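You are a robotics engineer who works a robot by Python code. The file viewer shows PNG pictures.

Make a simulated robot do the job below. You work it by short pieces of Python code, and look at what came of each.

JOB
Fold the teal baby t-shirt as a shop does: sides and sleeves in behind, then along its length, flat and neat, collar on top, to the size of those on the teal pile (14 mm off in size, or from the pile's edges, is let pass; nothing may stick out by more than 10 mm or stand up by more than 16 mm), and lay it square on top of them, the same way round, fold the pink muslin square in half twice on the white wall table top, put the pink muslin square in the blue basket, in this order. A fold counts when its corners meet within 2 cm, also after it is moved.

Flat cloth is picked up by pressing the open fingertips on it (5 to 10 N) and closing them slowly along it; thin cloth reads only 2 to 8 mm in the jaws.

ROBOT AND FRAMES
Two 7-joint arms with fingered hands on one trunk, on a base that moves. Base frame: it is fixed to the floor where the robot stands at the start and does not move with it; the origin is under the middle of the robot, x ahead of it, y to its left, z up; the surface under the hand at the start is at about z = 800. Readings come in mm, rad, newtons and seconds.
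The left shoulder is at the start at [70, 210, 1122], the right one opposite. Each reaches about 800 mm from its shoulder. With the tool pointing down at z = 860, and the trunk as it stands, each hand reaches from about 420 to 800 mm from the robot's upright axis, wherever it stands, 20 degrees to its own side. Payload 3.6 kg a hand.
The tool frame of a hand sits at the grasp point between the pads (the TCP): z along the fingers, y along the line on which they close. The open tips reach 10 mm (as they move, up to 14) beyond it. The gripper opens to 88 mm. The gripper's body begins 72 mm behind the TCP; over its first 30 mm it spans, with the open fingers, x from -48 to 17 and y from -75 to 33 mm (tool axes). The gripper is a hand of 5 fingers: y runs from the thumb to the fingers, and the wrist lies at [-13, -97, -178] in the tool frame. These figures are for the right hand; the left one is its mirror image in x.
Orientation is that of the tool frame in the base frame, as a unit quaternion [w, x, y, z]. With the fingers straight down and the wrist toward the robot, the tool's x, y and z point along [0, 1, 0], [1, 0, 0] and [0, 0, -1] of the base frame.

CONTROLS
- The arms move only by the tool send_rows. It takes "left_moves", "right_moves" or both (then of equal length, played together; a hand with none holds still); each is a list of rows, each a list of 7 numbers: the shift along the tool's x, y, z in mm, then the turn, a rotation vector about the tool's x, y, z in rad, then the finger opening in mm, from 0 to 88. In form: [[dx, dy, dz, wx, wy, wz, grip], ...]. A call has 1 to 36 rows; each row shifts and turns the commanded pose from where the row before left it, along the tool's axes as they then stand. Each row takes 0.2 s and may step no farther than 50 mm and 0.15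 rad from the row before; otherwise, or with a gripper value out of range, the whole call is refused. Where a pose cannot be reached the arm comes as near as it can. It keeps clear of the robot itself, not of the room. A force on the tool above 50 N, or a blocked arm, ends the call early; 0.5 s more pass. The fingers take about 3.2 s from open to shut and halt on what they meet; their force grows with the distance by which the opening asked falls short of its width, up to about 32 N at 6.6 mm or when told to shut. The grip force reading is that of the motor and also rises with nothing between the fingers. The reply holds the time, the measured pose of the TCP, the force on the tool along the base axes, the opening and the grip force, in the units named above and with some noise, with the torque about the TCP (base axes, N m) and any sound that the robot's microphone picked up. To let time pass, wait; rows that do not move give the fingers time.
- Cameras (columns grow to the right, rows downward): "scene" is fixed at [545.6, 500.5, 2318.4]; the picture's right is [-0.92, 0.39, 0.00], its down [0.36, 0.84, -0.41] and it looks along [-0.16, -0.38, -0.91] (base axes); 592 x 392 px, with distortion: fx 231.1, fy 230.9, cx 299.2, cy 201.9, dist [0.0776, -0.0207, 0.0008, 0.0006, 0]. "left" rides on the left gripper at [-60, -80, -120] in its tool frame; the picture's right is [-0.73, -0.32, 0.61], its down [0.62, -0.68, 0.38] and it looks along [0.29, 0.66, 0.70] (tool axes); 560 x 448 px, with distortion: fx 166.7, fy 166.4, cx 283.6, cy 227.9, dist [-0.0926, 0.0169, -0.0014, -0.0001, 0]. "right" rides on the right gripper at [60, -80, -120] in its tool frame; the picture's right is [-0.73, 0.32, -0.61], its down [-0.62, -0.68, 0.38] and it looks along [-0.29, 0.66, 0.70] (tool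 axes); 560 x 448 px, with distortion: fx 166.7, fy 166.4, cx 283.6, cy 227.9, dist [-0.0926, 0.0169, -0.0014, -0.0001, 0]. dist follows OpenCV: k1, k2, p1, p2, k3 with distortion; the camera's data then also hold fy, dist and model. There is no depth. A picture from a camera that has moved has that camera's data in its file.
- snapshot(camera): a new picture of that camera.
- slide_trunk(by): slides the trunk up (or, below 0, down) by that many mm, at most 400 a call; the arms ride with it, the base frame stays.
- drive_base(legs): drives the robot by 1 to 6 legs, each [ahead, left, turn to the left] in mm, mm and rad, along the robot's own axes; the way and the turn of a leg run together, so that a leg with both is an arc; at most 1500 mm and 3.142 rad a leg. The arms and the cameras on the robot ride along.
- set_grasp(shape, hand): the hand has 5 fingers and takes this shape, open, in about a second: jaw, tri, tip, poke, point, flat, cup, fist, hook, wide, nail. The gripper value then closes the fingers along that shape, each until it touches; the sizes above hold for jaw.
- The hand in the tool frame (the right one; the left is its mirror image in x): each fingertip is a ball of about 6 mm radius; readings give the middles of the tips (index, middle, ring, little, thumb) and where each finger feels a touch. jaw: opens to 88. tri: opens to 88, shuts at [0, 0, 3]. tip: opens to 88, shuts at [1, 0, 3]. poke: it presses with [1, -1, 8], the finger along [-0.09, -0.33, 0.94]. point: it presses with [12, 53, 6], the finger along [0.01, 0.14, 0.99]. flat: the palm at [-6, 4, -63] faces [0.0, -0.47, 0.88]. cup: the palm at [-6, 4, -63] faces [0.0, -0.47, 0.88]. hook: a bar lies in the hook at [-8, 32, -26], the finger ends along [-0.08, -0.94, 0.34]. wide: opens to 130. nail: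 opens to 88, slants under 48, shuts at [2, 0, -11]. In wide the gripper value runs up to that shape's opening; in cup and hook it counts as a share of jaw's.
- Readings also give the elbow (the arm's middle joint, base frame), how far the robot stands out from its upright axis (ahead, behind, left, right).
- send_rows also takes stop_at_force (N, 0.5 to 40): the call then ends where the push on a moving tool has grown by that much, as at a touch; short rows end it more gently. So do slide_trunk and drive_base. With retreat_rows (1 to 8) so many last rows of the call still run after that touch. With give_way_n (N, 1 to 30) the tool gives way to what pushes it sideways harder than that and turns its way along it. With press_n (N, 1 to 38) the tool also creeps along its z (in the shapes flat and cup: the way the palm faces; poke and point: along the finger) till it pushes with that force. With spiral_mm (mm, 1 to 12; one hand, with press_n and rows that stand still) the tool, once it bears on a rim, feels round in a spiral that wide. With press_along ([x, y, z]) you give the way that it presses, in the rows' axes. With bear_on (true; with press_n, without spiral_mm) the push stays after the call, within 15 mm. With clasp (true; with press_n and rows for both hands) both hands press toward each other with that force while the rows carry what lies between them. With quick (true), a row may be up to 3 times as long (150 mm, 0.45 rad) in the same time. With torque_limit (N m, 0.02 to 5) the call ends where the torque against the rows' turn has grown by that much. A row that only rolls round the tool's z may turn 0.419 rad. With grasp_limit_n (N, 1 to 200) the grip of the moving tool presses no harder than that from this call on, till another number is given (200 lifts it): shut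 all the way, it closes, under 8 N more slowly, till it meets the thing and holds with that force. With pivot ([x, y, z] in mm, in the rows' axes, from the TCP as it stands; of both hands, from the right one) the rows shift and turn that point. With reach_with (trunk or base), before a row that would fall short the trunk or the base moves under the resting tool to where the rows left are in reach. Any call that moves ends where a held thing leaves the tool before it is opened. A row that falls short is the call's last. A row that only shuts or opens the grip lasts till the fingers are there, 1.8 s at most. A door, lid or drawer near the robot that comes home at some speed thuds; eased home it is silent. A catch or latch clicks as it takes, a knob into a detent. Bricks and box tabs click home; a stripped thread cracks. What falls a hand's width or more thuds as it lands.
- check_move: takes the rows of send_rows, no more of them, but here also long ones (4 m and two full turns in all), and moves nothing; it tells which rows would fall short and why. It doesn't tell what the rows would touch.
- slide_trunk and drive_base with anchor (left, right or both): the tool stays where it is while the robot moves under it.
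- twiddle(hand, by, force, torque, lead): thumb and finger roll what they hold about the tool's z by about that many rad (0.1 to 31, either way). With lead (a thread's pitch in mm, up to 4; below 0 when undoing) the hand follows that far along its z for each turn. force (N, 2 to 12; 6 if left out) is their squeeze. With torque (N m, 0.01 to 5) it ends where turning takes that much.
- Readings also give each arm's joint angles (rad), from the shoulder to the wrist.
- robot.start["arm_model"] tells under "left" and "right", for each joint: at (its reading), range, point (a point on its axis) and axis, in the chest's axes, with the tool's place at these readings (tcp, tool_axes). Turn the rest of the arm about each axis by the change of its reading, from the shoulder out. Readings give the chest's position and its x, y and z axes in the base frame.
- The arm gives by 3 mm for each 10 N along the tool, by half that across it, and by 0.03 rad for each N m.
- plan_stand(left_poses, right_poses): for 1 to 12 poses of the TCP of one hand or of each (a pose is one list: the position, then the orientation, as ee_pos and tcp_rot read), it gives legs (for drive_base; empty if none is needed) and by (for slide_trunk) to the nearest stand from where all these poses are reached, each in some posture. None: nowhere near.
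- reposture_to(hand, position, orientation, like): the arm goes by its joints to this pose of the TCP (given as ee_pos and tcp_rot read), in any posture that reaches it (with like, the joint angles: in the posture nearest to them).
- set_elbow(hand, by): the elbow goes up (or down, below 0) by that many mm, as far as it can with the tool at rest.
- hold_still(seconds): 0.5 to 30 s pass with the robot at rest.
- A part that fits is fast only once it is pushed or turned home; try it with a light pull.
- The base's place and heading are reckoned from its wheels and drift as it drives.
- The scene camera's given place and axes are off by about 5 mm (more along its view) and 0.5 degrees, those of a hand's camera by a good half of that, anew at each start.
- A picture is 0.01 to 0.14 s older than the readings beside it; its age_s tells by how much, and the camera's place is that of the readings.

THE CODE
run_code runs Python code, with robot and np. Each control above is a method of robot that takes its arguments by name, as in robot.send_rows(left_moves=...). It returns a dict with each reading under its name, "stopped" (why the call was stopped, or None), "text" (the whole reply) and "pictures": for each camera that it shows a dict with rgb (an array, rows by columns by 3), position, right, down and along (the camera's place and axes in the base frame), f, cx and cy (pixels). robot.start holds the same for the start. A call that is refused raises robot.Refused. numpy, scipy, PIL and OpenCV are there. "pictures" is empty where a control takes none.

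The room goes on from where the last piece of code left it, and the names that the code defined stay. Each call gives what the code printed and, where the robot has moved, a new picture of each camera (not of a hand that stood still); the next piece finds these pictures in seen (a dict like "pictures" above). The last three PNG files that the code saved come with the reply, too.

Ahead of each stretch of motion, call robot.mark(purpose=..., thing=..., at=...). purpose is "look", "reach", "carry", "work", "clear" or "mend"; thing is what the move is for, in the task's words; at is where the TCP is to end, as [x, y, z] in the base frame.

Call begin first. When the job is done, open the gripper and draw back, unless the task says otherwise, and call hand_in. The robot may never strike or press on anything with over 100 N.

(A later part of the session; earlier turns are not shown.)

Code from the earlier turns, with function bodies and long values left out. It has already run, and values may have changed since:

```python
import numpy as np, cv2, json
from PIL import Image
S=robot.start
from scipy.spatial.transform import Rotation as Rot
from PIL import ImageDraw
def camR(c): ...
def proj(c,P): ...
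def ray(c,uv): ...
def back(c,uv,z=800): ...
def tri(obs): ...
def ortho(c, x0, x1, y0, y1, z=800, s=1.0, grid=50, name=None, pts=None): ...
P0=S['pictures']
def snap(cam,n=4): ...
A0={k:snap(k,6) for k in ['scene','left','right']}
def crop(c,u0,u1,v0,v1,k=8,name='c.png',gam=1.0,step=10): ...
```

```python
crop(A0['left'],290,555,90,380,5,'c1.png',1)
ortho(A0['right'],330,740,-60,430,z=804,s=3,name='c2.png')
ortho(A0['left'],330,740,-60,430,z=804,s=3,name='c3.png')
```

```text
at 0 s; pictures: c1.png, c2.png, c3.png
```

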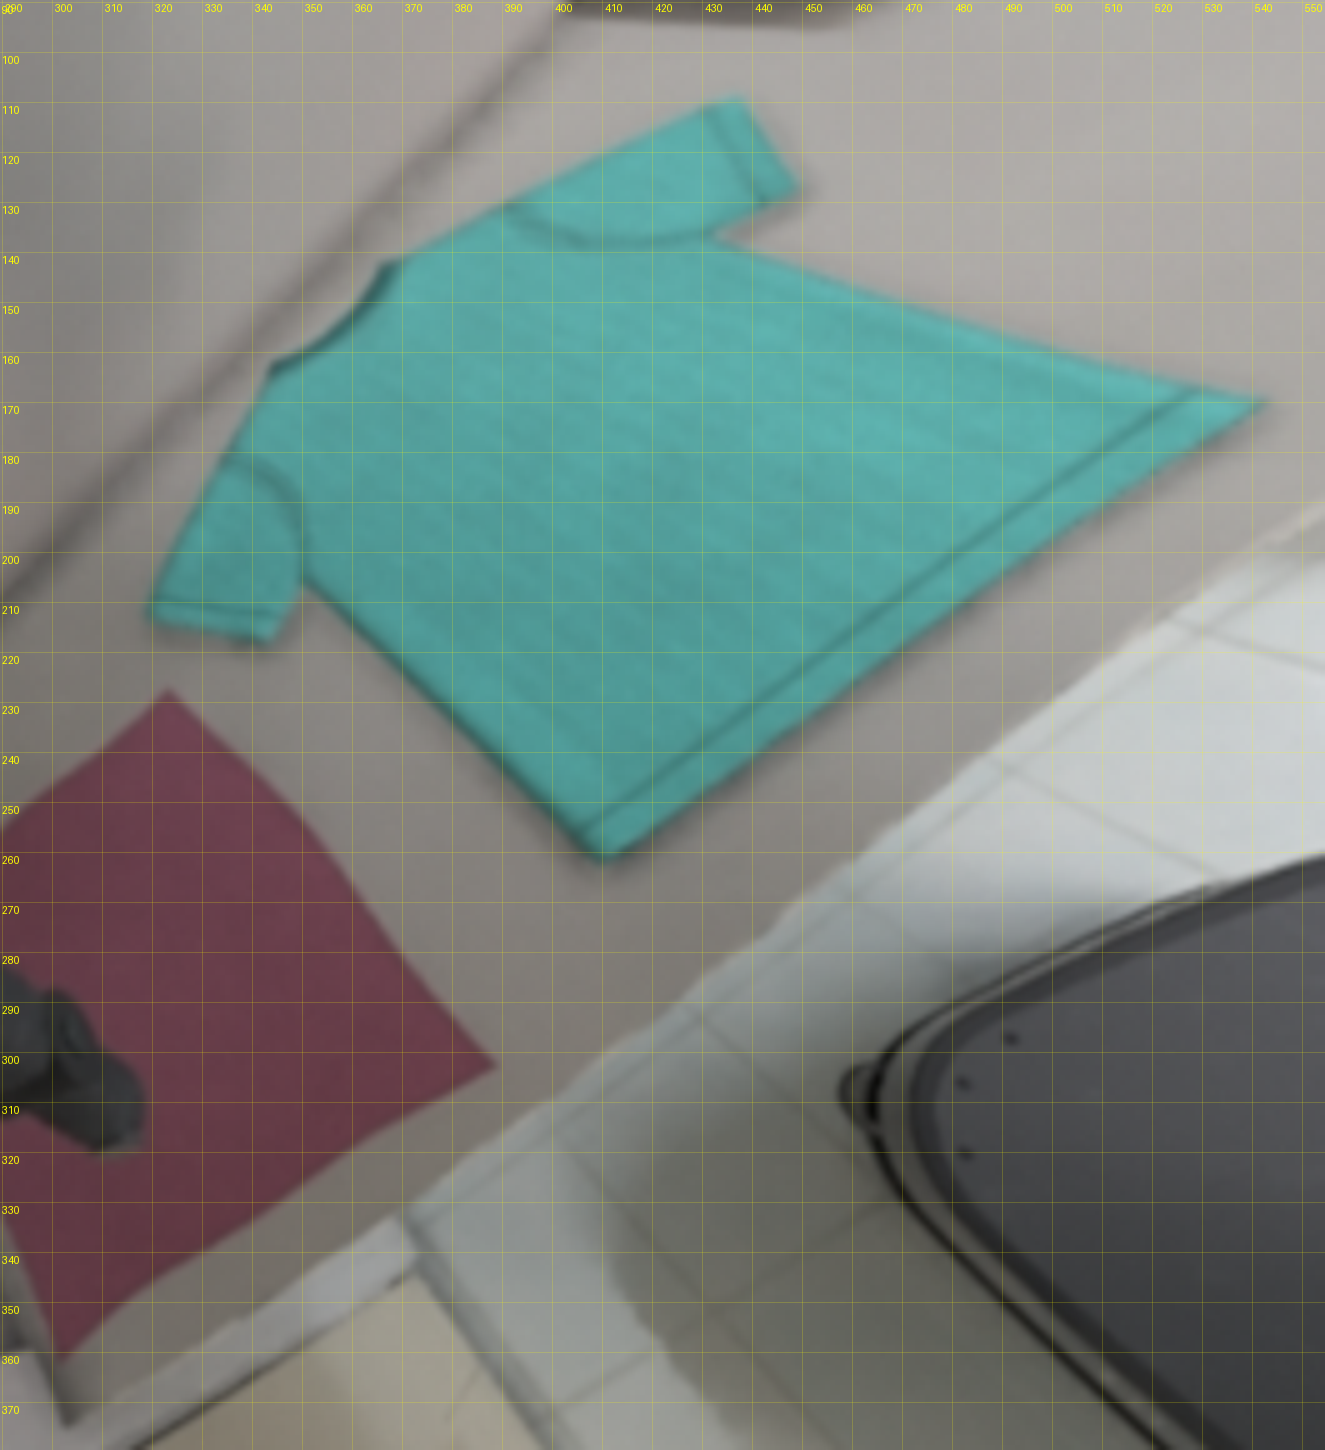

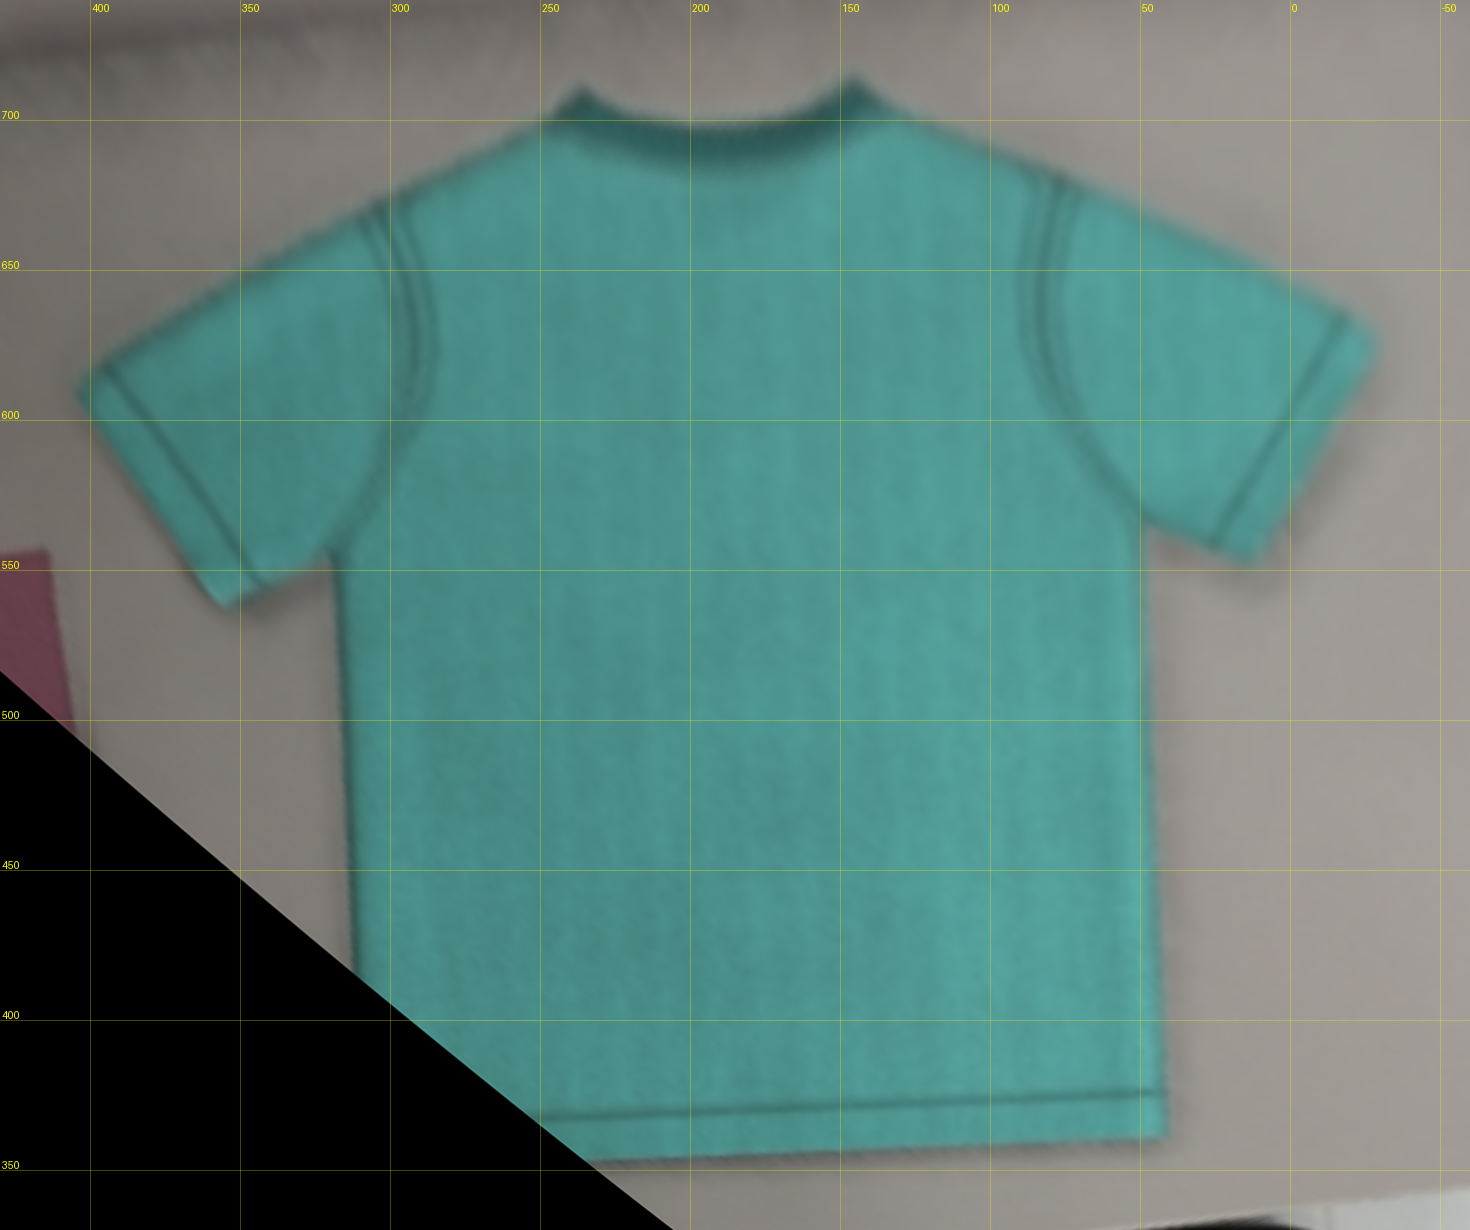

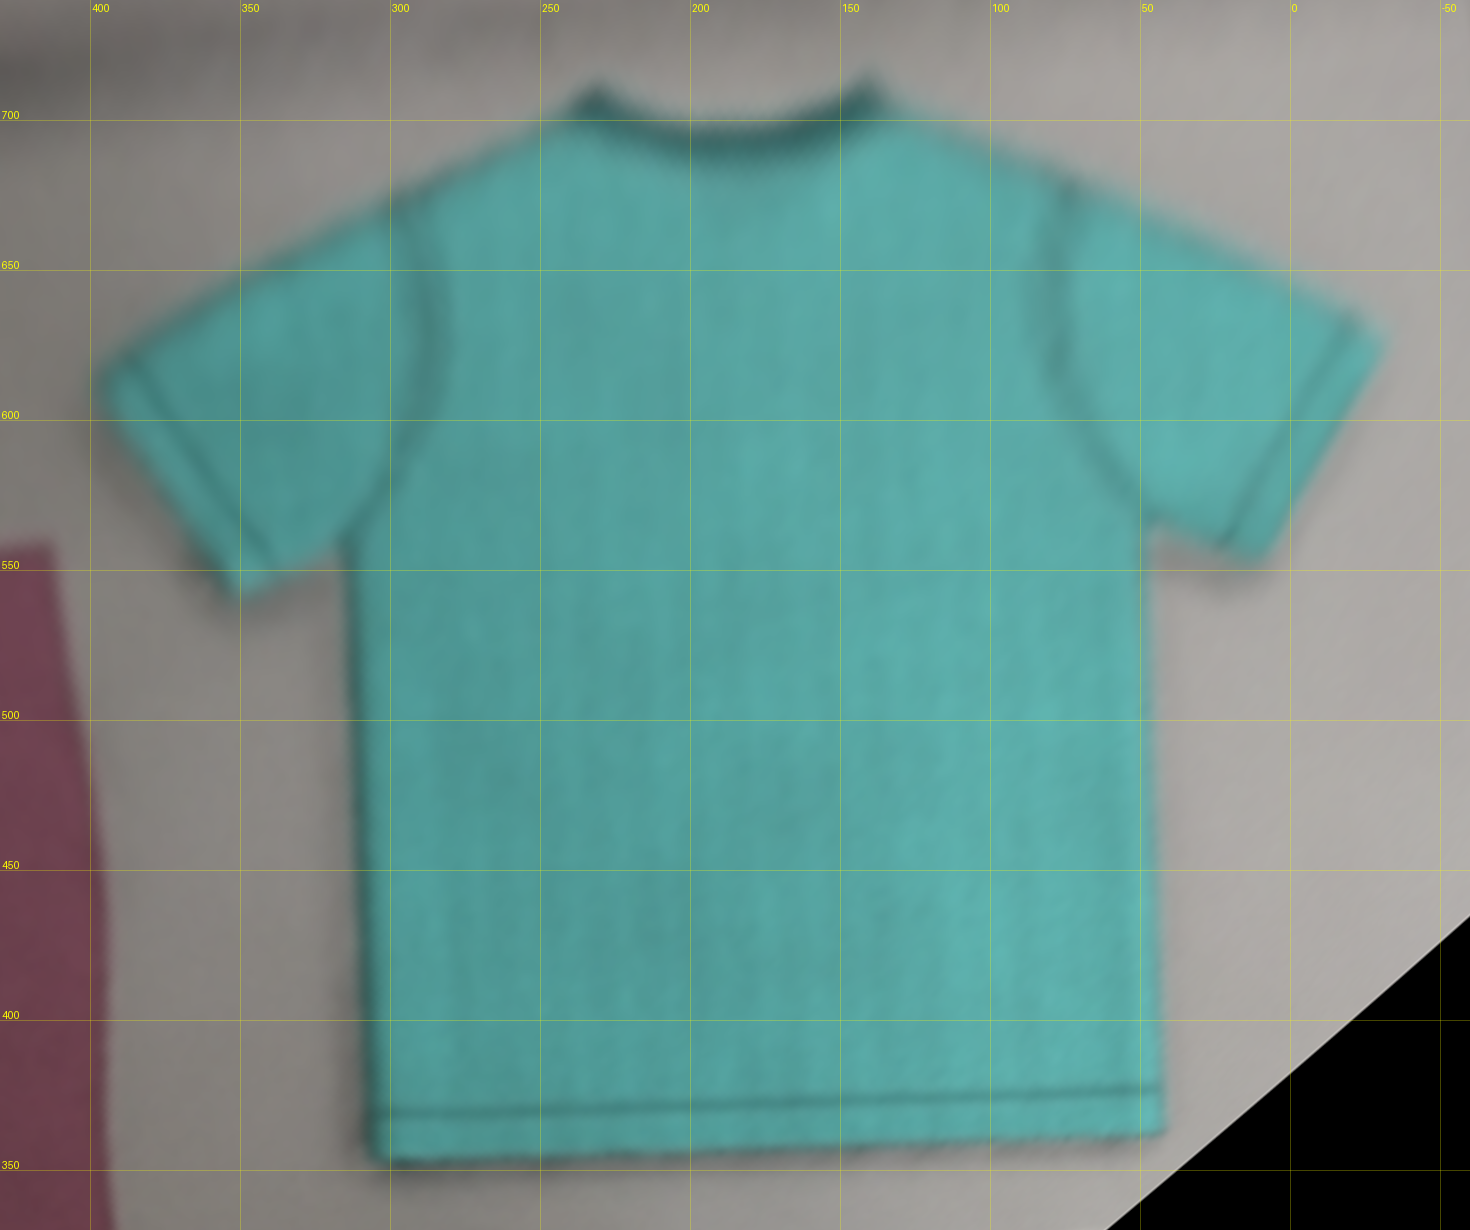

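```python
from scipy.optimize import least_squares
ob={
'LsT':dict(right=(89.5,123.5),left=(318.3,213.5),scene=(278.3,297.2)),
'LsB':dict(right=(74.3,152.3),left=(344,218),scene=(286.3,283.7)),
'Lap':dict(right=(102.5,162),left=(350,205.5),scene=(281.3,279.8)),
'Ln':dict(right=(188.5,158.5),left=(343.3,162.5),scene=(253.8,277)),
'Rn':dict(right=(216.5,181),left=(365.3,142.3),scene=(248.7,262.3)),
'RsT':dict(right=(251,241.5),left=(437.5,108.5),scene=(253,233.8)),
'RsB':dict(right=(224,254),left=(450,127.7),scene=(266,235)),
'Rap':dict(right=(213.5,241.5),left=(431,137),scene=(265.8,241)),
'Rh':dict(right=(149.5,331.5),left=(543.5,169.7),scene=(294,229)),
'Lh':dict(left=(410,263),scene=(311,265)),
'mFR':dict(right=(52.5,125.7),left=(323.3,227),scene=(287.5,295.8)),
'mNL':dict(left=(301.7,362.5),scene=(345.3,314.6)),
'tNR':dict(right=(320.3,390),scene=(269,178.5)),
'tNL':dict(left=(303,375.5),scene=(349.7,314.8)),
'moon':dict(right=(296.8,342.7),scene=(266.1,196.5)),
'st1':dict(right=(311.3,336),scene=(260.2,193.1)),
'st2':dict(right=(282.8,357.8),scene=(273.4,198)),
'st3':dict(right=(304.6,362.8),scene=(268.8,190.6)),
}
names=list(ob)
def pert(c,p):
    c=dict(c); R=Rot.from_rotvec(p[3:6]).as_matrix()@camR(c)
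    c['position']=c['position']+p[:3]; c['right'],c['down'],c['along']=R.T; return c
cams=['scene','left','right']
X0=np.array([tri([(A0[k],np.array(v)) for k,v in ob[n].items()])[0] for n in names])
zk={n:803 for n in names[:10]}; zk.update(mFR=801,mNL=801,tNR=800,tNL=800)
def res(x):
    r=[]
    cs={k:pert(A0[k],x[6*i:6*i+6]) for i,k in enumerate(cams)}
    X=x[19:].reshape(-1,3)
    for n,p in zip(names,X):
        for k,v in ob[n].items(): r+=list((proj(cs[k],p)-v)/0.5)
        if n in zk: r.append((p[2]-zk[n]-x[18])/1.5)
    for i,k in enumerate(cams):
        f=1 if k=='scene' else .55
        r+=list(x[6*i:6*i+3]/(4*f))+list(x[6*i+3:6*i+6]/(0.0087*f))
    r.append(x[18]/5)
    return np.array(r)
so=least_squares(res,np.r_[np.zeros(19),X0.ravel()])
np.set_printoptions(precision=1,suppress=True,linewidth=160)
for i,k in enumerate(cams): print(k,so.x[6*i:6*i+3],np.degrees(so.x[6*i+3:6*i+6]).round(2).tolist())
print('dz',so.x[18],'rms',np.sqrt(np.mean(so.fun**2)))
PT=dict(zip(names,so.x[19:].reshape(-1,3)))
for n in names: print(n,PT[n])
C0={k:pert(A0[k],so.x[6*i:6*i+6]) for i,k in enumerate(cams)}
ortho(C0['right'],350,620,-380,-130,z=PT['moon'][2],s=4,name='c2.png',grid=20)
ortho(C0['scene'],350,620,-380,-130,z=PT['moon'][2],s=4,name='c3.png',grid=20)
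```

```text
scene [-2.4 -0.6  0.2] [-0.03, 1.03, 0.12]
left [-0.3  0.5  0.5] [-0.16, 0.04, 0.15]
right [ 1.1 -0.3 -0.8] [-0.2, -0.04, -0.28]
dz 1.4145610265875697 rms 0.4861573605600362
LsT [609.4 400.6 804.5]
LsB [538.5 351.3 805.8]
Lap [557.6 316.2 805.2]
Ln [711.4 233.3 804.2]
Rn [713.7 141.4 804.8]
RsT [626.6 -32.8 804.6]
RsB [552.7   8.5 804.3]
Rap [566.   46.7 803.3]
Rh [362.2  40.  804.2]
Lh [351.6 306.3 804.3]
mFR [559.6 412.  801.8]
mNL [283.  636.4 802.5]
tNR [ 385.3 -395.   801.2]
tNL [258.  646.1 801.2]
moon [ 457.5 -249.   830.5]
st1 [ 487.6 -289.5  832.3]
st2 [ 415.1 -212.7  840.8]
st3 [ 424.7 -283.3  835.8]
at 0 s; pictures: c2.png, c3.png
```

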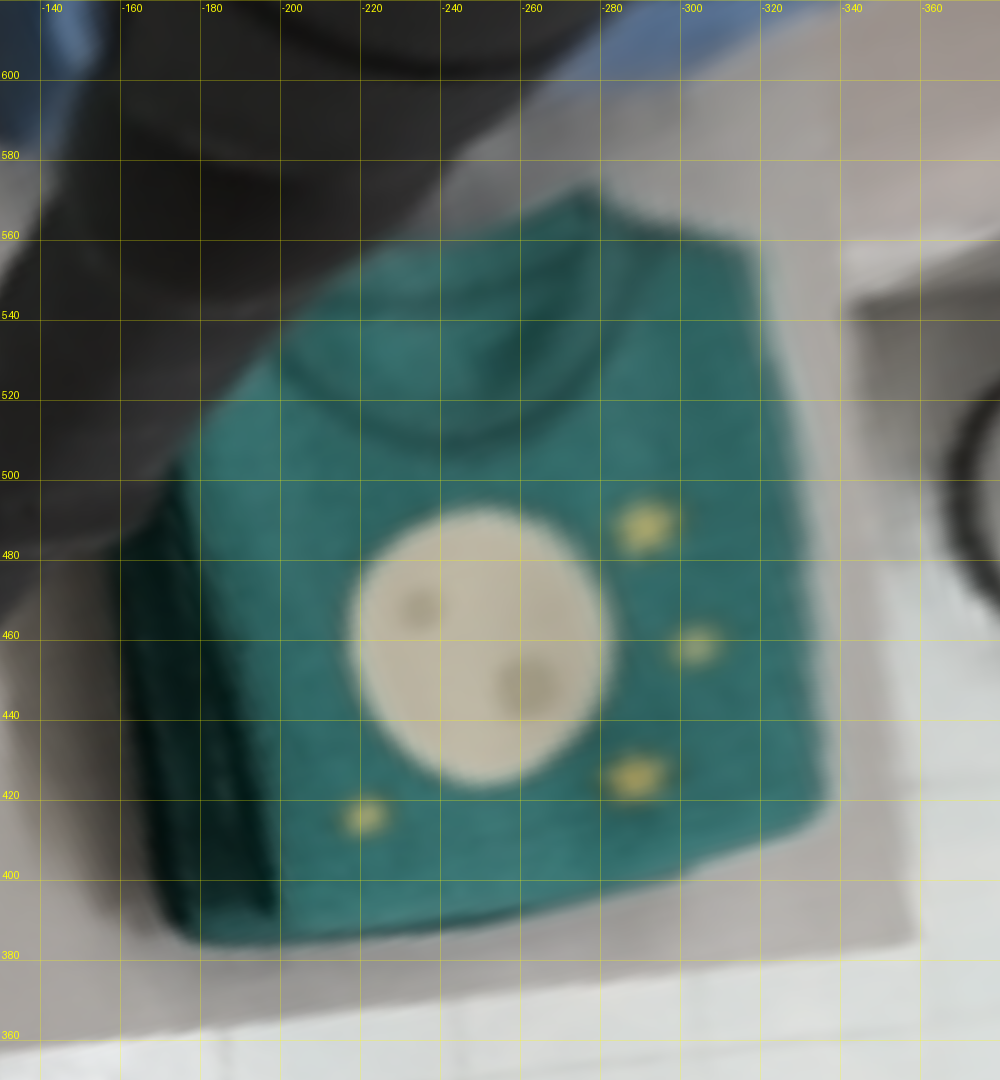

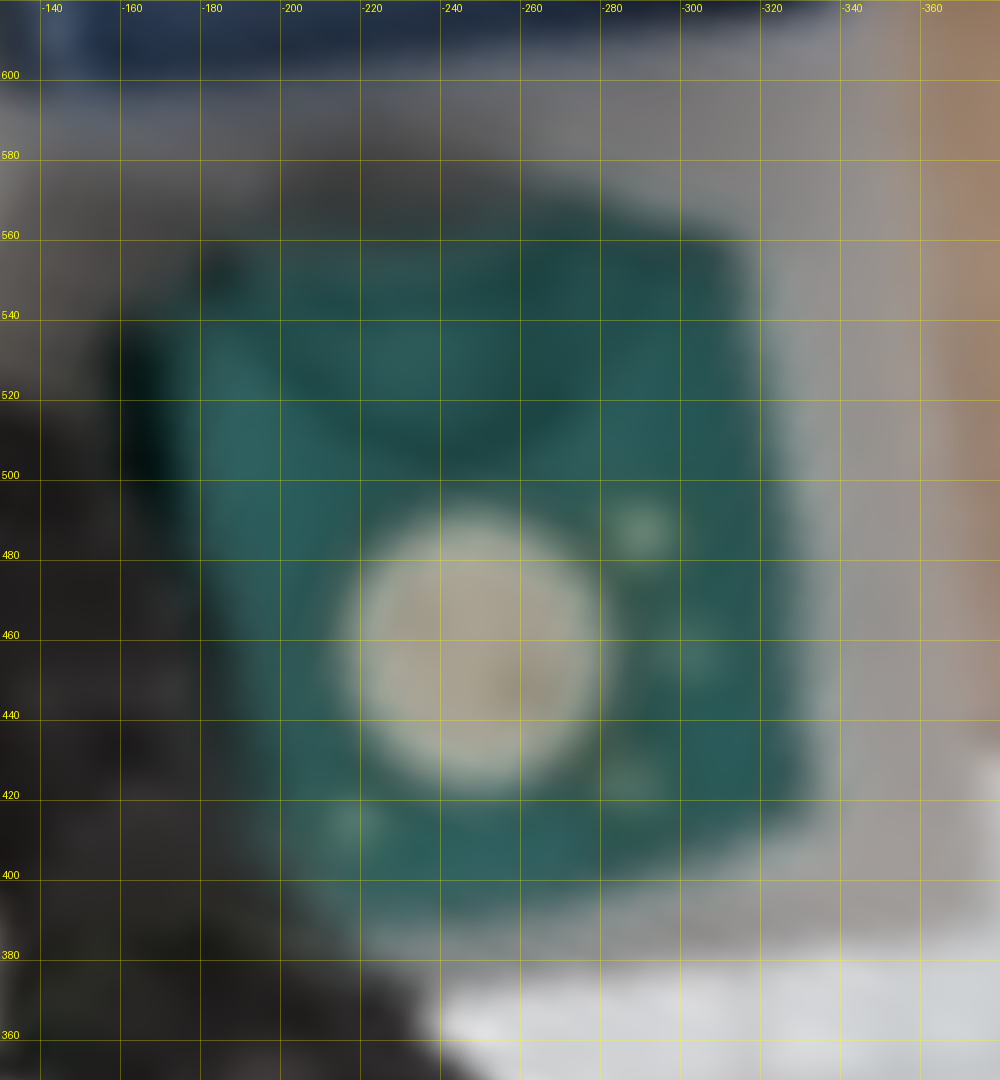

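```python
AM=S['arm_model']
def rv(v): return Rot.from_rotvec(v).as_matrix()
def rodr(a,t):
    K=np.array([[0,-a[2],a[1]],[a[2],0,-a[0]],[-a[1],a[0],0]]); return np.eye(3)+np.sin(t)*K+(1-np.cos(t))*K@K
MD={}
for h in AM:
    m=AM[h]; ax=np.array(m['axis']); ax/=np.linalg.norm(ax,axis=1,keepdims=True)
    T=np.array(m['tool_axes']).T; U,_,V=np.linalg.svd(T)
    MD[h]=dict(q0=np.array(m['at']),ax=ax,pt=np.array(m['point']),tcp=np.array(m['tcp']),T=U@V,rg=np.array(m['range']))
def fk(h,q,ch):
    m=MD[h]; R=ch[1].copy(); t=ch[0].copy(); pts=[];axs=[]
    for i in range(7):
        pts.append(R@m['pt'][i]+t); axs.append(R@m['ax'][i])
        Ri=rodr(m['ax'][i],q[i]-m['q0'][i]); t=t+R@(m['pt'][i]-Ri@m['pt'][i]); R=R@Ri
    return R@m['tcp']+t,R@m['T'],np.array(pts),np.array(axs)
def chest(st): return (np.array(st['chest position'],float),np.array(st['chest axes'],float).T)
def chest_at(x,y,th=0,z=1122.3): return (np.array([x+6.4*np.cos(th),y+2.5,z]),rv([0,0,th]))
def ik(h,q,p,R,ch,it=60,k0=0.05):
    m=MD[h]; q=np.array(q,float); lo,hi=m['rg'].T
    for i in range(it):
        P,Rr,pts,axs=fk(h,q,ch)
        e=np.r_[(p-P)/300,Rot.from_matrix(R@Rr.T).as_rotvec()]
        J=np.vstack([np.cross(axs,P-pts).T/300,axs.T])
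        Jp=J.T@np.linalg.inv(J@J.T+1e-3*np.eye(6))
        s=(2*q-lo-hi)/(hi-lo); g=-np.sign(s)*np.abs(s)**5*k0
        dq=Jp@e+(np.eye(7)-Jp@J)@g*(i<it-10)
        n=np.abs(dq).max()
        if n>.2: dq*=.2/n
        q=np.clip(q+dq,lo+.02,hi-.02)
        if n<2e-4: break
    P,Rr,pts,axs=fk(h,q,ch)
    return q,np.linalg.norm(p-P),np.linalg.norm(Rot.from_matrix(R@Rr.T).as_rotvec()),pts
RD=np.array([[0,1,0],[1,0,0],[0,0,-1.]]).T
def ori(yaw,tilt=0,tdir=0):
    # yaw: heading of tool y (deg). tilt: tool z leans toward heading tdir by tilt deg
    a=np.radians(tdir); ax=np.array([np.sin(a),-np.cos(a),0])
    return rv(ax*np.radians(tilt))@rv([0,0,np.radians(yaw)])@RD
def q2R(q): return Rot.from_quat([q[1],q[2],q[3],q[0]]).as_matrix()
def R2q(R): x=Rot.from_matrix(R).as_quat(); return [x[3],x[0],x[1],x[2]]
def pose(st,h): return np.array(st[h+'_ee_pos'],float),q2R(st[h+'_tcp_rot'])
def interp(a,b,n):
    w=Rot.from_matrix(a[1].T@b[1]).as_rotvec()
    return [(a[0]+(b[0]-a[0])*i/n,a[1]@rv(w*i/n)) for i in range(1,n+1)]
def simpath(h,q,poses,ch,verbose=True):
    cur=fk(h,q,ch)[:2]; out=[]
    for ps in poses:
        n=int(max(np.linalg.norm(ps[0]-cur[0])/50,np.linalg.norm(Rot.from_matrix(cur[1].T@ps[1]).as_rotvec())/.15))+1
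        we=0
        for p,R in interp(cur,ps[:2],n):
            q,ep,er,pts=ik(h,q,p,R,ch,it=25); we=max(we,ep+er*200)
        cur=ps[:2]
        mg=np.minimum(q-MD[h]['rg'][:,0],MD[h]['rg'][:,1]-q)
        if verbose: print(h,np.round(ps[0]),'err %.1f'%we,'q',np.round(q,2).tolist(),'marg %.2f'%mg.min(),'elbow',np.round(pts[3]))
        out.append((q,we,mg.min(),pts))
    return out
print(ori(0,30,90)[:,2])
for h in MD: print(fk(h,S[h+'_joint angles'],chest(S))[0],S[h+'_ee_pos'])
O=np.array([357,173.2]); th=np.radians(2.27); eu=np.array([np.cos(th),np.sin(th)]); ev=np.array([-eu[1],eu[0]])
def uv(u,v,z): return np.r_[O+u*eu+v*ev,z]
for bx,by in [(-4.7,-.9),(30,120),(40,160)]:
    print('BASE',bx,by); ch=chest_at(bx,by)
    L=[(uv(235,175,900),ori(-58)),(uv(235,175,812),ori(-58)),(uv(235,74,900),ori(-88,15,92)),(uv(235,-27,825),ori(-118,30,62)),
       (uv(20,-113,880),ori(-88)),(uv(20,-113,812),ori(-88)),(uv(20,-35,825),ori(-88,30,-88))]
    R_=[(uv(20,113,900),ori(92)),(uv(20,113,812),ori(92)),(uv(20,35,825),ori(92,30,92)),
        (uv(235,-175,900),ori(62)),(uv(235,-175,812),ori(62)),(uv(235,-74,900),ori(92,15,-88)),(uv(235,27,825),ori(122,30,-58))]
    simpath('left',S['left_joint angles'],L,ch); simpath('right',S['right_joint angles'],R_,ch)
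print('handle',[back(C0['scene'],(375,302),z)[0] for z in (950,1000,1050)],[back(C0['scene'],(369,298),z)[0] for z in (950,1000,1050)])
```

```text
[ 0.   0.5 -0.9]
[ 349.   414.5 1097.2] [350.7, 416.5, 1096.1]
[ 463.7   -2.6 1064.1] [465.3, -0.5, 1063.4]
BASE -4.7 -0.9
left [585. 357. 900.] err 0.0 q [1.08, 0.95, -0.88, 1.16, 1.72, -1.32, -0.95] marg 0.10 elbow [ 253.  446. 1047.]
left [585. 357. 812.] err 0.0 q [0.99, 0.9, -0.98, 1.05, 1.78, -1.15, -1.1] marg 0.26 elbow [ 254.  436. 1022.]
left [589. 256. 900.] err 0.0 q [1.49, 0.72, -1.52, 1.11, 1.87, -1.39, -1.18] marg 0.02 elbow [ 320.  390. 1106.]
left [593. 156. 825.] err 0.0 q [1.52, 0.39, -1.82, 1.07, 1.78, -1.29, -1.41] marg 0.12 elbow [ 364.  300. 1100.]
left [381.  61. 880.] err 0.0 q [1.46, 0.88, -1.67, 2.17, 1.6, -0.83, -0.32] marg 0.34 elbow [ 286.  429. 1096.]
left [381.  61. 812.] err 0.0 q [1.27, 0.85, -1.68, 2.09, 1.45, -0.77, -0.37] marg 0.42 elbow [ 282.  423. 1054.]
left [378. 139. 825.] err 0.0 q [0.67, 1.19, -1.15, 1.96, 2.39, -0.74, -1.54] marg 0.48 elbow [ 167.  485. 1021.]
right [373. 287. 900.] err 0.0 q [1.5, -0.27, -1.64, 1.28, 1.55, -0.86, -0.06] marg 0.13 elbow [ 357. -100. 1099.]
right [373. 287. 812.] err 0.0 q [1.27, -0.29, -1.69, 1.18, 1.4, -0.8, -0.14] marg 0.11 elbow [ 342.  -95. 1036.]
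right [376. 209. 825.] err 0.0 q [1.0, 0.22, -1.52, 1.64, 1.44, -0.4, -0.47] marg 0.62 elbow [ 328. -247.  957.]
right [599.   8. 900.] err 0.0 q [1.37, 0.37, -1.39, 1.3, 1.49, -0.99, -0.22] marg 0.43 elbow [ 362. -295. 1069.]
right [599.   8. 812.] err 0.0 q [1.23, 0.33, -1.43, 1.2, 1.44, -0.85, -0.3] marg 0.56 elbow [ 353. -283. 1026.]
right [595. 109. 900.] err 14.4 q [1.51, -0.38, -1.41, 0.14, 1.72, -1.36, -1.11] marg 0.02 elbow [ 344.  -69. 1110.]
right [591. 209. 825.] err 221.7 q [1.38, -0.38, -1.57, 0.14, 1.56, -1.36, -1.36] marg 0.02 elbow [ 339.  -69. 1070.]
BASE 30 120
left [585. 357. 900.] err 0.0 q [0.99, 0.94, -0.89, 1.61, 1.55, -1.2, -0.52] marg 0.21 elbow [ 282.  566. 1029.]
left [585. 357. 812.] err 0.0 q [0.89, 0.92, -1.0, 1.52, 1.54, -1.0, -0.63] marg 0.41 elbow [ 275.  560. 1006.]
left [589. 256. 900.] err 0.0 q [1.44, 0.62, -1.45, 1.39, 1.73, -1.32, -0.8] marg 0.09 elbow [ 370.  485. 1093.]
left [593. 156. 825.] err 0.0 q [1.51, 0.17, -1.81, 1.11, 1.74, -1.27, -1.15] marg 0.14 elbow [ 411.  356. 1097.]
left [381.  61. 880.] err 0.0 q [1.47, 0.49, -1.7, 2.13, 1.31, -0.83, 0.17] marg 0.38 elbow [ 388.  449. 1092.]
left [381.  61. 812.] err 0.0 q [1.29, 0.48, -1.74, 2.05, 1.14, -0.79, 0.12] marg 0.46 elbow [ 379.  446. 1041.]
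left [378. 139. 825.] err 0.0 q [0.9, 0.97, -1.49, 2.13, 1.94, -0.38, -1.04] marg 0.38 elbow [ 261.  568. 1002.]
right [373. 287. 900.] err 0.0 q [1.62, 0.11, -1.76, 1.88, 1.43, -0.75, 0.22] marg 0.52 elbow [ 413.  -96. 1132.]
right [373. 287. 812.] err 0.0 q [1.39, 0.1, -1.82, 1.79, 1.21, -0.72, 0.19] marg 0.51 elbow [ 406.  -93. 1059.]
right [376. 209. 825.] err 0.0 q [1.21, 0.6, -1.83, 2.01, 1.62, -0.16, -0.56] marg 0.50 elbow [ 354. -239. 1020.]
right [599.   8. 900.] err 0.0 q [1.43, 0.75, -1.51, 1.58, 1.66, -0.92, -0.32] marg 0.50 elbow [ 346. -278. 1090.]
right [599.   8. 812.] err 0.0 q [1.25, 0.71, -1.51, 1.49, 1.58, -0.79, -0.4] marg 0.62 elbow [ 344. -268. 1045.]
right [595. 109. 900.] err 0.0 q [1.52, 0.29, -1.58, 1.2, 1.8, -1.25, -0.75] marg 0.17 elbow [ 407. -150. 1108.]
right [591. 209. 825.] err 0.0 q [1.44, -0.28, -1.76, 0.56, 1.75, -1.35, -1.3] marg 0.06 elbow [ 388.   24. 1080.]
BASE 40 160
left [585. 357. 900.] err 0.0 q [1.02, 0.91, -0.95, 1.7, 1.49, -1.16, -0.38] marg 0.25 elbow [ 300.  599. 1029.]
left [585. 357. 812.] err 0.0 q [0.92, 0.89, -1.07, 1.61, 1.46, -0.97, -0.48] marg 0.45 elbow [ 292.  594. 1005.]
left [589. 256. 900.] err 0.0 q [1.45, 0.55, -1.47, 1.43, 1.71, -1.3, -0.7] marg 0.12 elbow [ 389.  508. 1093.]
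left [593. 156. 825.] err 0.0 q [1.5, 0.07, -1.8, 1.06, 1.74, -1.27, -1.1] marg 0.14 elbow [ 422.  366. 1095.]
left [381.  61. 880.] err 0.0 q [1.48, 0.35, -1.71, 2.07, 1.25, -0.84, 0.28] marg 0.44 elbow [ 412.  448. 1093.]
left [381.  61. 812.] err 0.0 q [1.31, 0.34, -1.76, 2.0, 1.09, -0.8, 0.23] marg 0.52 elbow [ 402.  446. 1040.]
left [378. 139. 825.] err 0.0 q [1.14, 0.84, -1.79, 2.15, 1.73, -0.17, -0.75] marg 0.37 elbow [ 318.  581. 1024.]
right [373. 287. 900.] err 0.0 q [1.64, 0.24, -1.78, 2.02, 1.39, -0.73, 0.26] marg 0.49 elbow [ 419.  -94. 1138.]
right [373. 287. 812.] err 0.0 q [1.4, 0.23, -1.84, 1.94, 1.15, -0.71, 0.23] marg 0.58 elbow [ 414.  -92. 1062.]
right [376. 209. 825.] err 0.0 q [1.14, 0.75, -1.76, 2.09, 1.78, -0.22, -0.79] marg 0.42 elbow [ 334. -237. 1014.]
right [599.   8. 900.] err 0.0 q [1.41, 0.86, -1.48, 1.63, 1.7, -0.94, -0.4] marg 0.48 elbow [ 334. -264. 1089.]
right [599.   8. 812.] err 0.0 q [1.22, 0.82, -1.48, 1.54, 1.63, -0.8, -0.49] marg 0.61 elbow [ 333. -254. 1046.]
right [595. 109. 900.] err 0.0 q [1.53, 0.42, -1.58, 1.33, 1.8, -1.24, -0.75] marg 0.17 elbow [ 406. -149. 1109.]
right [591. 209. 825.] err 0.0 q [1.49, -0.07, -1.81, 0.92, 1.77, -1.29, -1.17] marg 0.12 elbow [ 417.   -0. 1092.]
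handle [array([132.3, 629.9, 950. ]), array([ 147.3,  625.1, 1000. ]), array([ 162.3,  620.4, 1050. ])] [array([151.9, 601.1, 950. ]), array([ 166.2,  597.4, 1000. ]), array([ 180.5,  593.7, 1050. ])]
at 0 s; pictures: none, as the robot has not moved
```

```python
for bx,by in [(50,20),(75,30)]:
    print('BASE',bx,by); ch=chest_at(bx,by)
    L=[(uv(235,175,900),ori(-58)),(uv(235,175,812),ori(-58)),(uv(235,74,900),ori(-88,15,92)),(uv(235,-27,825),ori(-118,30,62)),
       (uv(235,-175,870),ori(-118)),(uv(235,-175,812),ori(-118)),(uv(235,-74,900),ori(-88,15,-88)),(uv(235,27,825),ori(-58,30,-58)),
       (uv(20,45,870),ori(-88)),(uv(20,45,815),ori(-88)),(uv(178,45,950),ori(-70)),(uv(325,45,830),ori(-70,20,180))]
    R_=[(uv(20,113,900),ori(92)),(uv(20,113,812),ori(92)),(uv(20,35,825),ori(92,30,92)),
        (uv(20,-113,880),ori(92)),(uv(20,-113,812),ori(92)),(uv(20,-35,825),ori(92,30,-88)),
        (uv(20,-45,870),ori(92)),(uv(20,-45,815),ori(92)),(uv(178,-45,950),ori(70)),(uv(325,-45,830),ori(70,20,180))]
    simpath('left',S['left_joint angles'],L,ch); simpath('right',S['right_joint angles'],R_,ch)
ortho(C0['scene'],-400,900,-600,900,z=1150,s=.9,name='c1.png',grid=100)
```

```text
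BASE 50 20
left [585. 357. 900.] err 0.0 q [0.89, 1.11, -0.78, 1.52, 1.72, -1.24, -0.78] marg 0.17 elbow [ 258.  497. 1043.]
left [585. 357. 812.] err 0.0 q [0.79, 1.07, -0.89, 1.43, 1.74, -1.06, -0.92] marg 0.35 elbow [ 256.  490. 1020.]
left [589. 256. 900.] err 0.0 q [1.41, 0.86, -1.42, 1.48, 1.78, -1.37, -0.96] marg 0.05 elbow [ 344.  446. 1093.]
left [593. 156. 825.] err 0.0 q [1.53, 0.49, -1.82, 1.41, 1.7, -1.25, -1.18] marg 0.16 elbow [ 408.  351. 1105.]
left [599.   8. 870.] err 0.0 q [1.43, 0.21, -1.58, 0.98, 2.12, -1.32, -1.41] marg 0.10 elbow [ 428.  268. 1081.]
left [599.   8. 812.] err 0.0 q [1.32, 0.17, -1.57, 0.88, 2.07, -1.28, -1.5] marg 0.13 elbow [ 423.  255. 1048.]
left [595. 109. 900.] err 0.0 q [1.24, 0.73, -1.31, 1.46, 2.08, -1.02, -1.06] marg 0.39 elbow [ 362.  415. 1051.]
left [591. 209. 825.] err 0.0 q [0.63, 1.01, -0.92, 1.64, 2.14, -0.54, -1.17] marg 0.72 elbow [247. 479. 987.]
left [375. 219. 870.] err 0.0 q [0.77, 1.41, -1.02, 2.35, 1.75, -0.98, -0.76] marg 0.16 elbow [ 187.  530. 1081.]
left [375. 219. 815.] err 0.0 q [0.67, 1.36, -1.1, 2.28, 1.64, -0.88, -0.83] marg 0.23 elbow [ 192.  526. 1061.]
left [533. 225. 950.] err 0.0 q [1.19, 1.1, -1.08, 1.89, 1.76, -1.19, -0.51] marg 0.22 elbow [ 281.  493. 1075.]
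left [680. 231. 830.] err 26.5 q [1.35, 0.32, -1.42, 0.35, 2.02, -1.39, -1.17] marg 0.02 elbow [ 418.  302. 1061.]
right [373. 287. 900.] err 0.0 q [1.58, -0.21, -1.72, 1.57, 1.43, -0.79, 0.24] marg 0.19 elbow [ 419.  -98. 1120.]
right [373. 287. 812.] err 0.0 q [1.33, -0.22, -1.78, 1.48, 1.23, -0.76, 0.19] marg 0.19 elbow [ 408.  -96. 1046.]
right [376. 209. 825.] err 0.0 q [1.06, 0.3, -1.68, 1.88, 0.96, -0.31, 0.07] marg 0.64 elbow [ 386. -253.  971.]
right [381.  61. 880.] err 0.0 q [1.39, 0.56, -1.63, 2.21, 1.32, -0.9, 0.07] marg 0.30 elbow [ 395. -328. 1072.]
right [381.  61. 812.] err 0.0 q [1.23, 0.55, -1.69, 2.13, 1.16, -0.84, 0.02] marg 0.38 elbow [ 384. -325. 1027.]
right [378. 139. 825.] err 0.0 q [1.53, -0.08, -1.84, 1.71, 1.47, -1.2, 0.21] marg 0.21 elbow [ 428. -136. 1102.]
right [379. 129. 870.] err 0.0 q [1.45, 0.31, -1.71, 2.06, 1.26, -0.83, 0.22] marg 0.45 elbow [ 423. -257. 1083.]
right [379. 129. 815.] err 0.0 q [1.3, 0.31, -1.75, 2.0, 1.13, -0.81, 0.17] marg 0.51 elbow [ 414. -256. 1038.]
right [537. 135. 950.] err 0.0 q [1.54, 0.26, -1.52, 1.63, 1.44, -0.98, 0.18] marg 0.44 elbow [ 429. -239. 1116.]
right [684. 141. 830.] err 56.6 q [1.35, -0.35, -1.31, 0.06, 1.84, -1.23, -0.86] marg 0.02 elbow [ 399.  -59. 1068.]
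BASE 75 30
left [585. 357. 900.] err 0.0 q [0.82, 1.19, -0.75, 1.66, 1.73, -1.19, -0.72] marg 0.22 elbow [ 262.  518. 1048.]
left [585. 357. 812.] err 0.0 q [0.71, 1.14, -0.86, 1.57, 1.72, -1.01, -0.85] marg 0.40 elbow [ 261.  511. 1024.]
left [589. 256. 900.] err 0.0 q [1.37, 0.91, -1.37, 1.62, 1.74, -1.36, -0.87] marg 0.05 elbow [ 357.  467. 1087.]
left [593. 156. 825.] err 0.0 q [1.53, 0.52, -1.82, 1.53, 1.66, -1.24, -1.07] marg 0.17 elbow [ 430.  369. 1106.]
left [599.   8. 870.] err 0.0 q [1.43, 0.27, -1.58, 1.15, 2.09, -1.25, -1.31] marg 0.16 elbow [ 450.  294. 1080.]
left [599.   8. 812.] err 0.0 q [1.32, 0.23, -1.58, 1.06, 2.03, -1.21, -1.39] marg 0.20 elbow [ 445.  283. 1046.]
left [595. 109. 900.] err 0.0 q [1.23, 0.77, -1.32, 1.6, 2.04, -0.96, -0.97] marg 0.45 elbow [ 378.  436. 1050.]
left [591. 209. 825.] err 0.0 q [0.61, 1.07, -0.95, 1.76, 2.13, -0.46, -1.14] marg 0.73 elbow [259. 499. 995.]
left [375. 219. 870.] err 0.0 q [0.76, 1.45, -1.05, 2.45, 1.69, -0.93, -0.7] marg 0.06 elbow [ 203.  543. 1088.]
left [375. 219. 815.] err 0.0 q [0.66, 1.39, -1.14, 2.37, 1.56, -0.83, -0.75] marg 0.14 elbow [ 209.  538. 1067.]
left [533. 225. 950.] err 0.0 q [1.15, 1.14, -1.05, 2.01, 1.73, -1.17, -0.44] marg 0.24 elbow [ 294.  509. 1075.]
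left [680. 231. 830.] err 10.3 q [1.33, 0.43, -1.47, 0.58, 2.06, -1.39, -1.06] marg 0.02 elbow [ 434.  342. 1058.]
right [373. 287. 900.] err 0.0 q [1.61, -0.2, -1.74, 1.68, 1.37, -0.77, 0.38] marg 0.21 elbow [ 445.  -92. 1130.]
right [373. 287. 812.] err 0.0 q [1.35, -0.2, -1.82, 1.59, 1.14, -0.76, 0.34] marg 0.20 elbow [ 437.  -91. 1052.]
right [376. 209. 825.] err 0.0 q [1.04, 0.34, -1.7, 1.97, 0.75, -0.34, 0.26] marg 0.54 elbow [ 405. -254.  967.]
right [381.  61. 880.] err 0.0 q [1.44, 0.59, -1.69, 2.32, 1.25, -0.86, 0.18] marg 0.20 elbow [ 418. -326. 1084.]
right [381.  61. 812.] err 0.0 q [1.25, 0.58, -1.75, 2.23, 1.07, -0.82, 0.12] marg 0.28 elbow [ 406. -325. 1033.]
right [378. 139. 825.] err 0.0 q [1.54, -0.07, -1.85, 1.81, 1.44, -1.19, 0.3] marg 0.22 elbow [ 454. -130. 1106.]
right [379. 129. 870.] err 0.0 q [1.47, 0.33, -1.74, 2.16, 1.18, -0.84, 0.33] marg 0.35 elbow [ 447. -253. 1087.]
right [379. 129. 815.] err 0.0 q [1.31, 0.33, -1.78, 2.1, 1.04, -0.82, 0.28] marg 0.42 elbow [ 437. -253. 1039.]
right [537. 135. 950.] err 0.0 q [1.56, 0.31, -1.54, 1.76, 1.4, -0.97, 0.28] marg 0.44 elbow [ 451. -245. 1120.]
right [684. 141. 830.] err 28.1 q [1.34, -0.29, -1.36, 0.16, 1.88, -1.23, -0.81] marg 0.11 elbow [ 429.  -64. 1063.]
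at 0 s; pictures: c1.png
```

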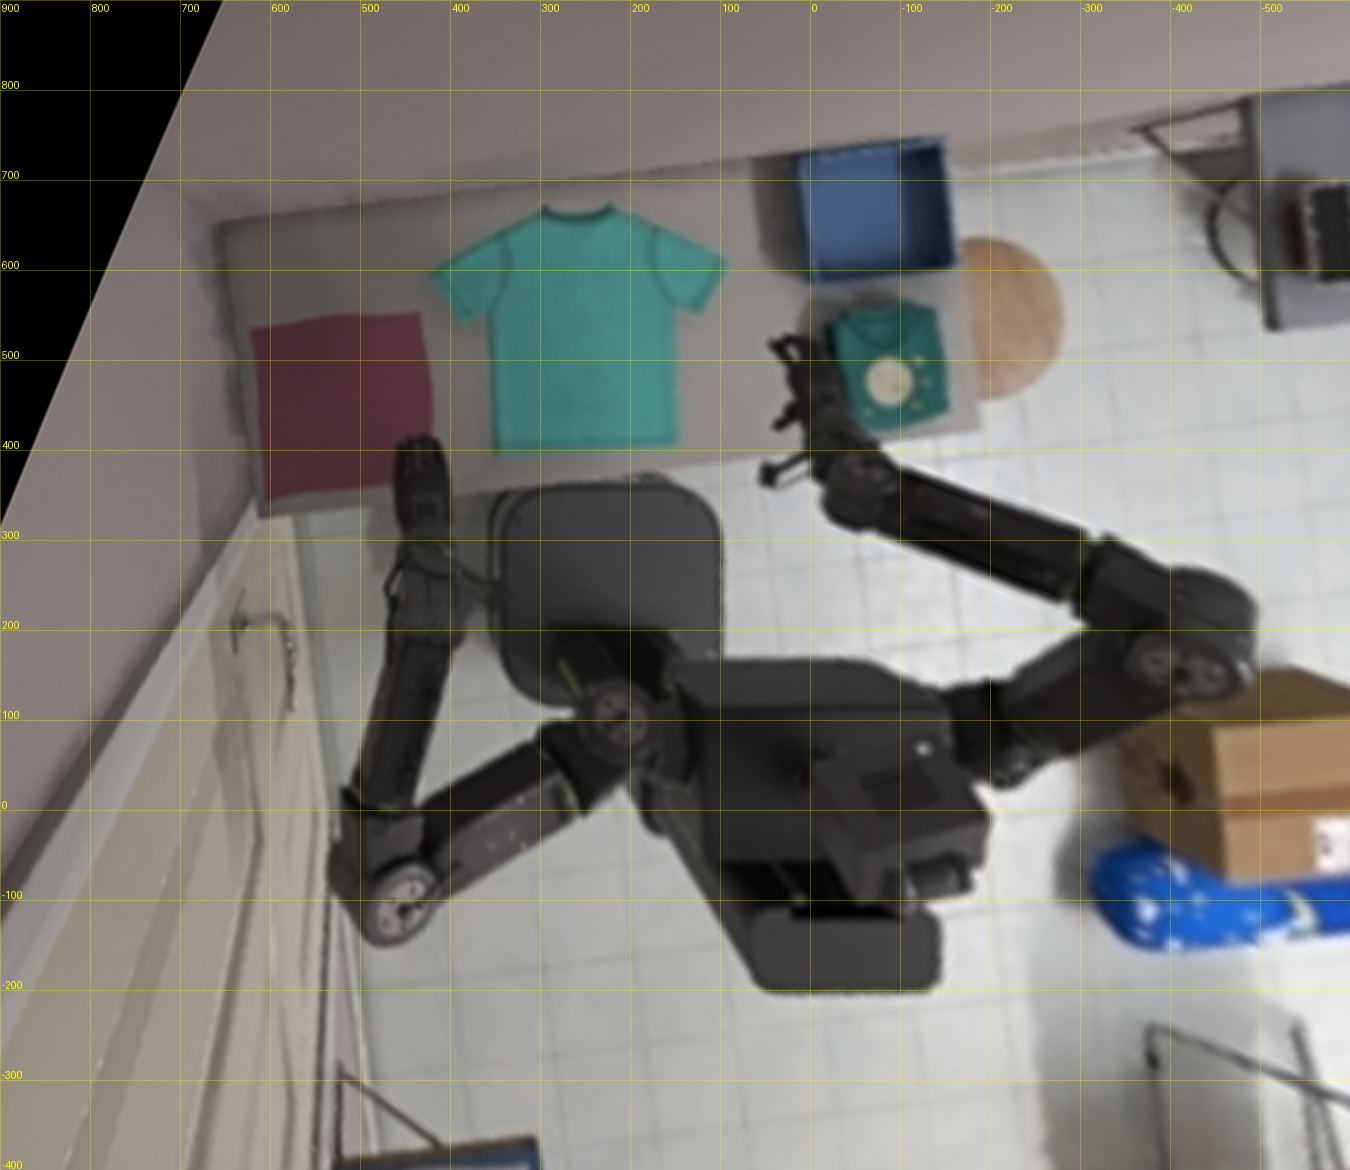

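```python
from scipy.interpolate import PchipInterpolator, CubicSpline
from scipy.spatial.transform import RotationSpline, Slerp
ST={k:v for k,v in S.items() if k!='pictures'}
GR={'left':88,'right':88}
LOG=[]
def upd(r,show=True):
    global ST
    ST={**ST,**{k:v for k,v in r.items() if k!='pictures'}}
    LOG.append(ST)
    if show:
        print('t',r.get('t'),'stopped',r.get('stopped'))
        for h in ['left','right']:
            if h+'_ee_pos' in r: print(' ',h,r[h+'_ee_pos'],'F',r[h+'_contact_force'],'open',r[h+'_opening'],'ff',r[h+'_finger_force'],'elbow',r.get(h+'_elbow'))
    return r
def dense(start,wps,n,ease=True,tk=None):
    # smooth path through waypoints (pos,R,grip), n rows
    ps=[start]+list(wps)
    P=np.array([p[0] for p in ps]); Rs=Rot.from_matrix([p[1] for p in ps]); G=np.array([p[2] for p in ps],float)
    if tk is None:
        d=np.linalg.norm(np.diff(P,axis=0),axis=1)+150*(Rs[:-1].inv()*Rs[1:]).magnitude()+1e-3
        tk=np.r_[0,np.cumsum(d)]
    tk=np.array(tk,float)/tk[-1]
    t=np.arange(1,n+1)/n
    if ease: t=t-0.75*np.sin(2*np.pi*t)/(2*np.pi)
    t=np.clip(t,0,1)
    Pi=PchipInterpolator(tk,P)(t); Ri=Slerp(tk,Rs)(t).as_matrix(); Gi=np.interp(t,tk,G)
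    return list(zip(Pi,Ri,Gi))
def rows_of(start,poses):
    p,R=start[:2]; out=[]
    for P,Rn,g in poses:
        out.append([*(R.T@(P-p)),*Rot.from_matrix(R.T@Rn).as_rotvec(),float(np.clip(g,0,88))]); p,R=P,Rn
    return [[round(float(x),4) for x in r] for r in out]
def cur(h): return (*pose(ST,h),GR[h])
def plan(n,ease=True,tk=None,**w): return {h:dense(cur(h),w[h],n,ease,tk) for h in w}
def chk(pl):
    kw={h+'_moves':rows_of(cur(h),pl[h]) for h in pl}
    for k,v in kw.items():
        a=np.array(v); print(k,'max step %.1f rot %.3f'%(np.linalg.norm(a[:,:3],axis=1).max(),np.linalg.norm(a[:,3:6],axis=1).max()))
    print(robot.check_move(**kw)['text'])
def run(pl,show=True,**kw):
    mv={h+'_moves':rows_of(cur(h),pl[h]) for h in pl}
    r=robot.send_rows(**mv,**kw)
    for h in pl: GR[h]=float(pl[h][-1][2])
    upd(r,show)
    if show:
        for h in pl:
            p,R=pose(ST,h); print('  err',h,p-pl[h][-1][0],'deg %.1f'%np.degrees(Rot.from_matrix(R.T@pl[h][-1][1]).magnitude()))
    return r
robot.mark(purpose='reach',thing='teal baby t-shirt',at=[589,355,880])
r=upd(robot.drive_base(legs=[[65,0,0]]))
print(r['text'])
pl=plan(18,left=[(np.array([589,355,885.]),ori(-55),32)],right=[(uv(16,109,885),ori(92.3),32)])
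chk(pl)
```

```text
t 1.9 stopped None
  left [416.5, 416.6, 1095.9] F [0.2, -0.4, 0.1] open 87.7 ff 0.0 elbow [32.0, 476.0, 1239.0]
  right [530.7, -0.1, 1063.3] F [0.0, 0.4, -0.1] open 87.7 ff 0.1 elbow [320.0, -255.0, 1365.0]
t: 1.9
left_ee_pos: [416.5, 416.6, 1095.9]
left_tcp_rot: [0.0, 0.706, 0.708, -0.001]
left_contact_force: [0.2, -0.4, 0.1]
left_ft_torque: [0.03, 0.03, 0.02]
left_opening: 87.7
left_finger_force: 0.0
left_shape: jaw
left_fingertips: [[-5.5, 48.6, 2.2], [8.7, 50.3, 3.0], [22.7, 49.9, 0.3], [36.0, 48.0, -16.5], [-0.6, -49.6, 0.7]]
left_joint angles: [0.883, 2.149, -0.588, 2.206, 1.899, -1.025, 0.302]
left_elbow: [32.0, 476.0, 1239.0]
right_ee_pos: [530.7, -0.1, 1063.3]
right_tcp_rot: [0.0, 0.707, 0.707, -0.001]
right_contact_force: [0.0, 0.4, -0.1]
right_ft_torque: [-0.04, 0.01, -0.03]
right_opening: 87.7
right_finger_force: 0.1
right_shape: jaw
right_fingertips: [[5.1, 49.6, 1.8], [-9.7, 50.0, 2.9], [-23.0, 49.6, -0.5], [-35.3, 47.8, -16.1], [-0.1, -49.3, 0.8]]
right_joint angles: [2.548, 0.222, -2.194, 1.986, 1.682, -0.953, 1.625]
right_elbow: [320.0, -255.0, 1365.0]
trunk travel left (down, up): [-658.0, 282.0]
robot x, y, heading: [66.1, 2.3, -0.007]
stands out: [530.0, 270.0, 550.0, 320.0]
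chest position: [66.9, 1.9, 1122.3]
chest axes: [[1.0, 0.0, -0.0016], [0.0, 1.0, -0.0015], [0.0016, 0.0015, 1.0]]
left_moves max step 26.9 rot 0.093
right_moves max step 35.8 rot 0.155
every row is in reach
left fingertips at the last pose, as now bent (base frame): [[612.0, 311.0, 884.0], [624.0, 318.0, 883.0], [635.0, 326.0, 887.0], [645.0, 335.0, 903.0], [559.0, 395.0, 885.0]]
right fingertips at the last pose, as now bent (base frame): [[361.0, 331.0, 884.0], [375.0, 332.0, 883.0], [389.0, 333.0, 886.0], [402.0, 331.0, 902.0], [370.0, 232.0, 885.0]]
at 2 s; pictures: scene, right, left
```

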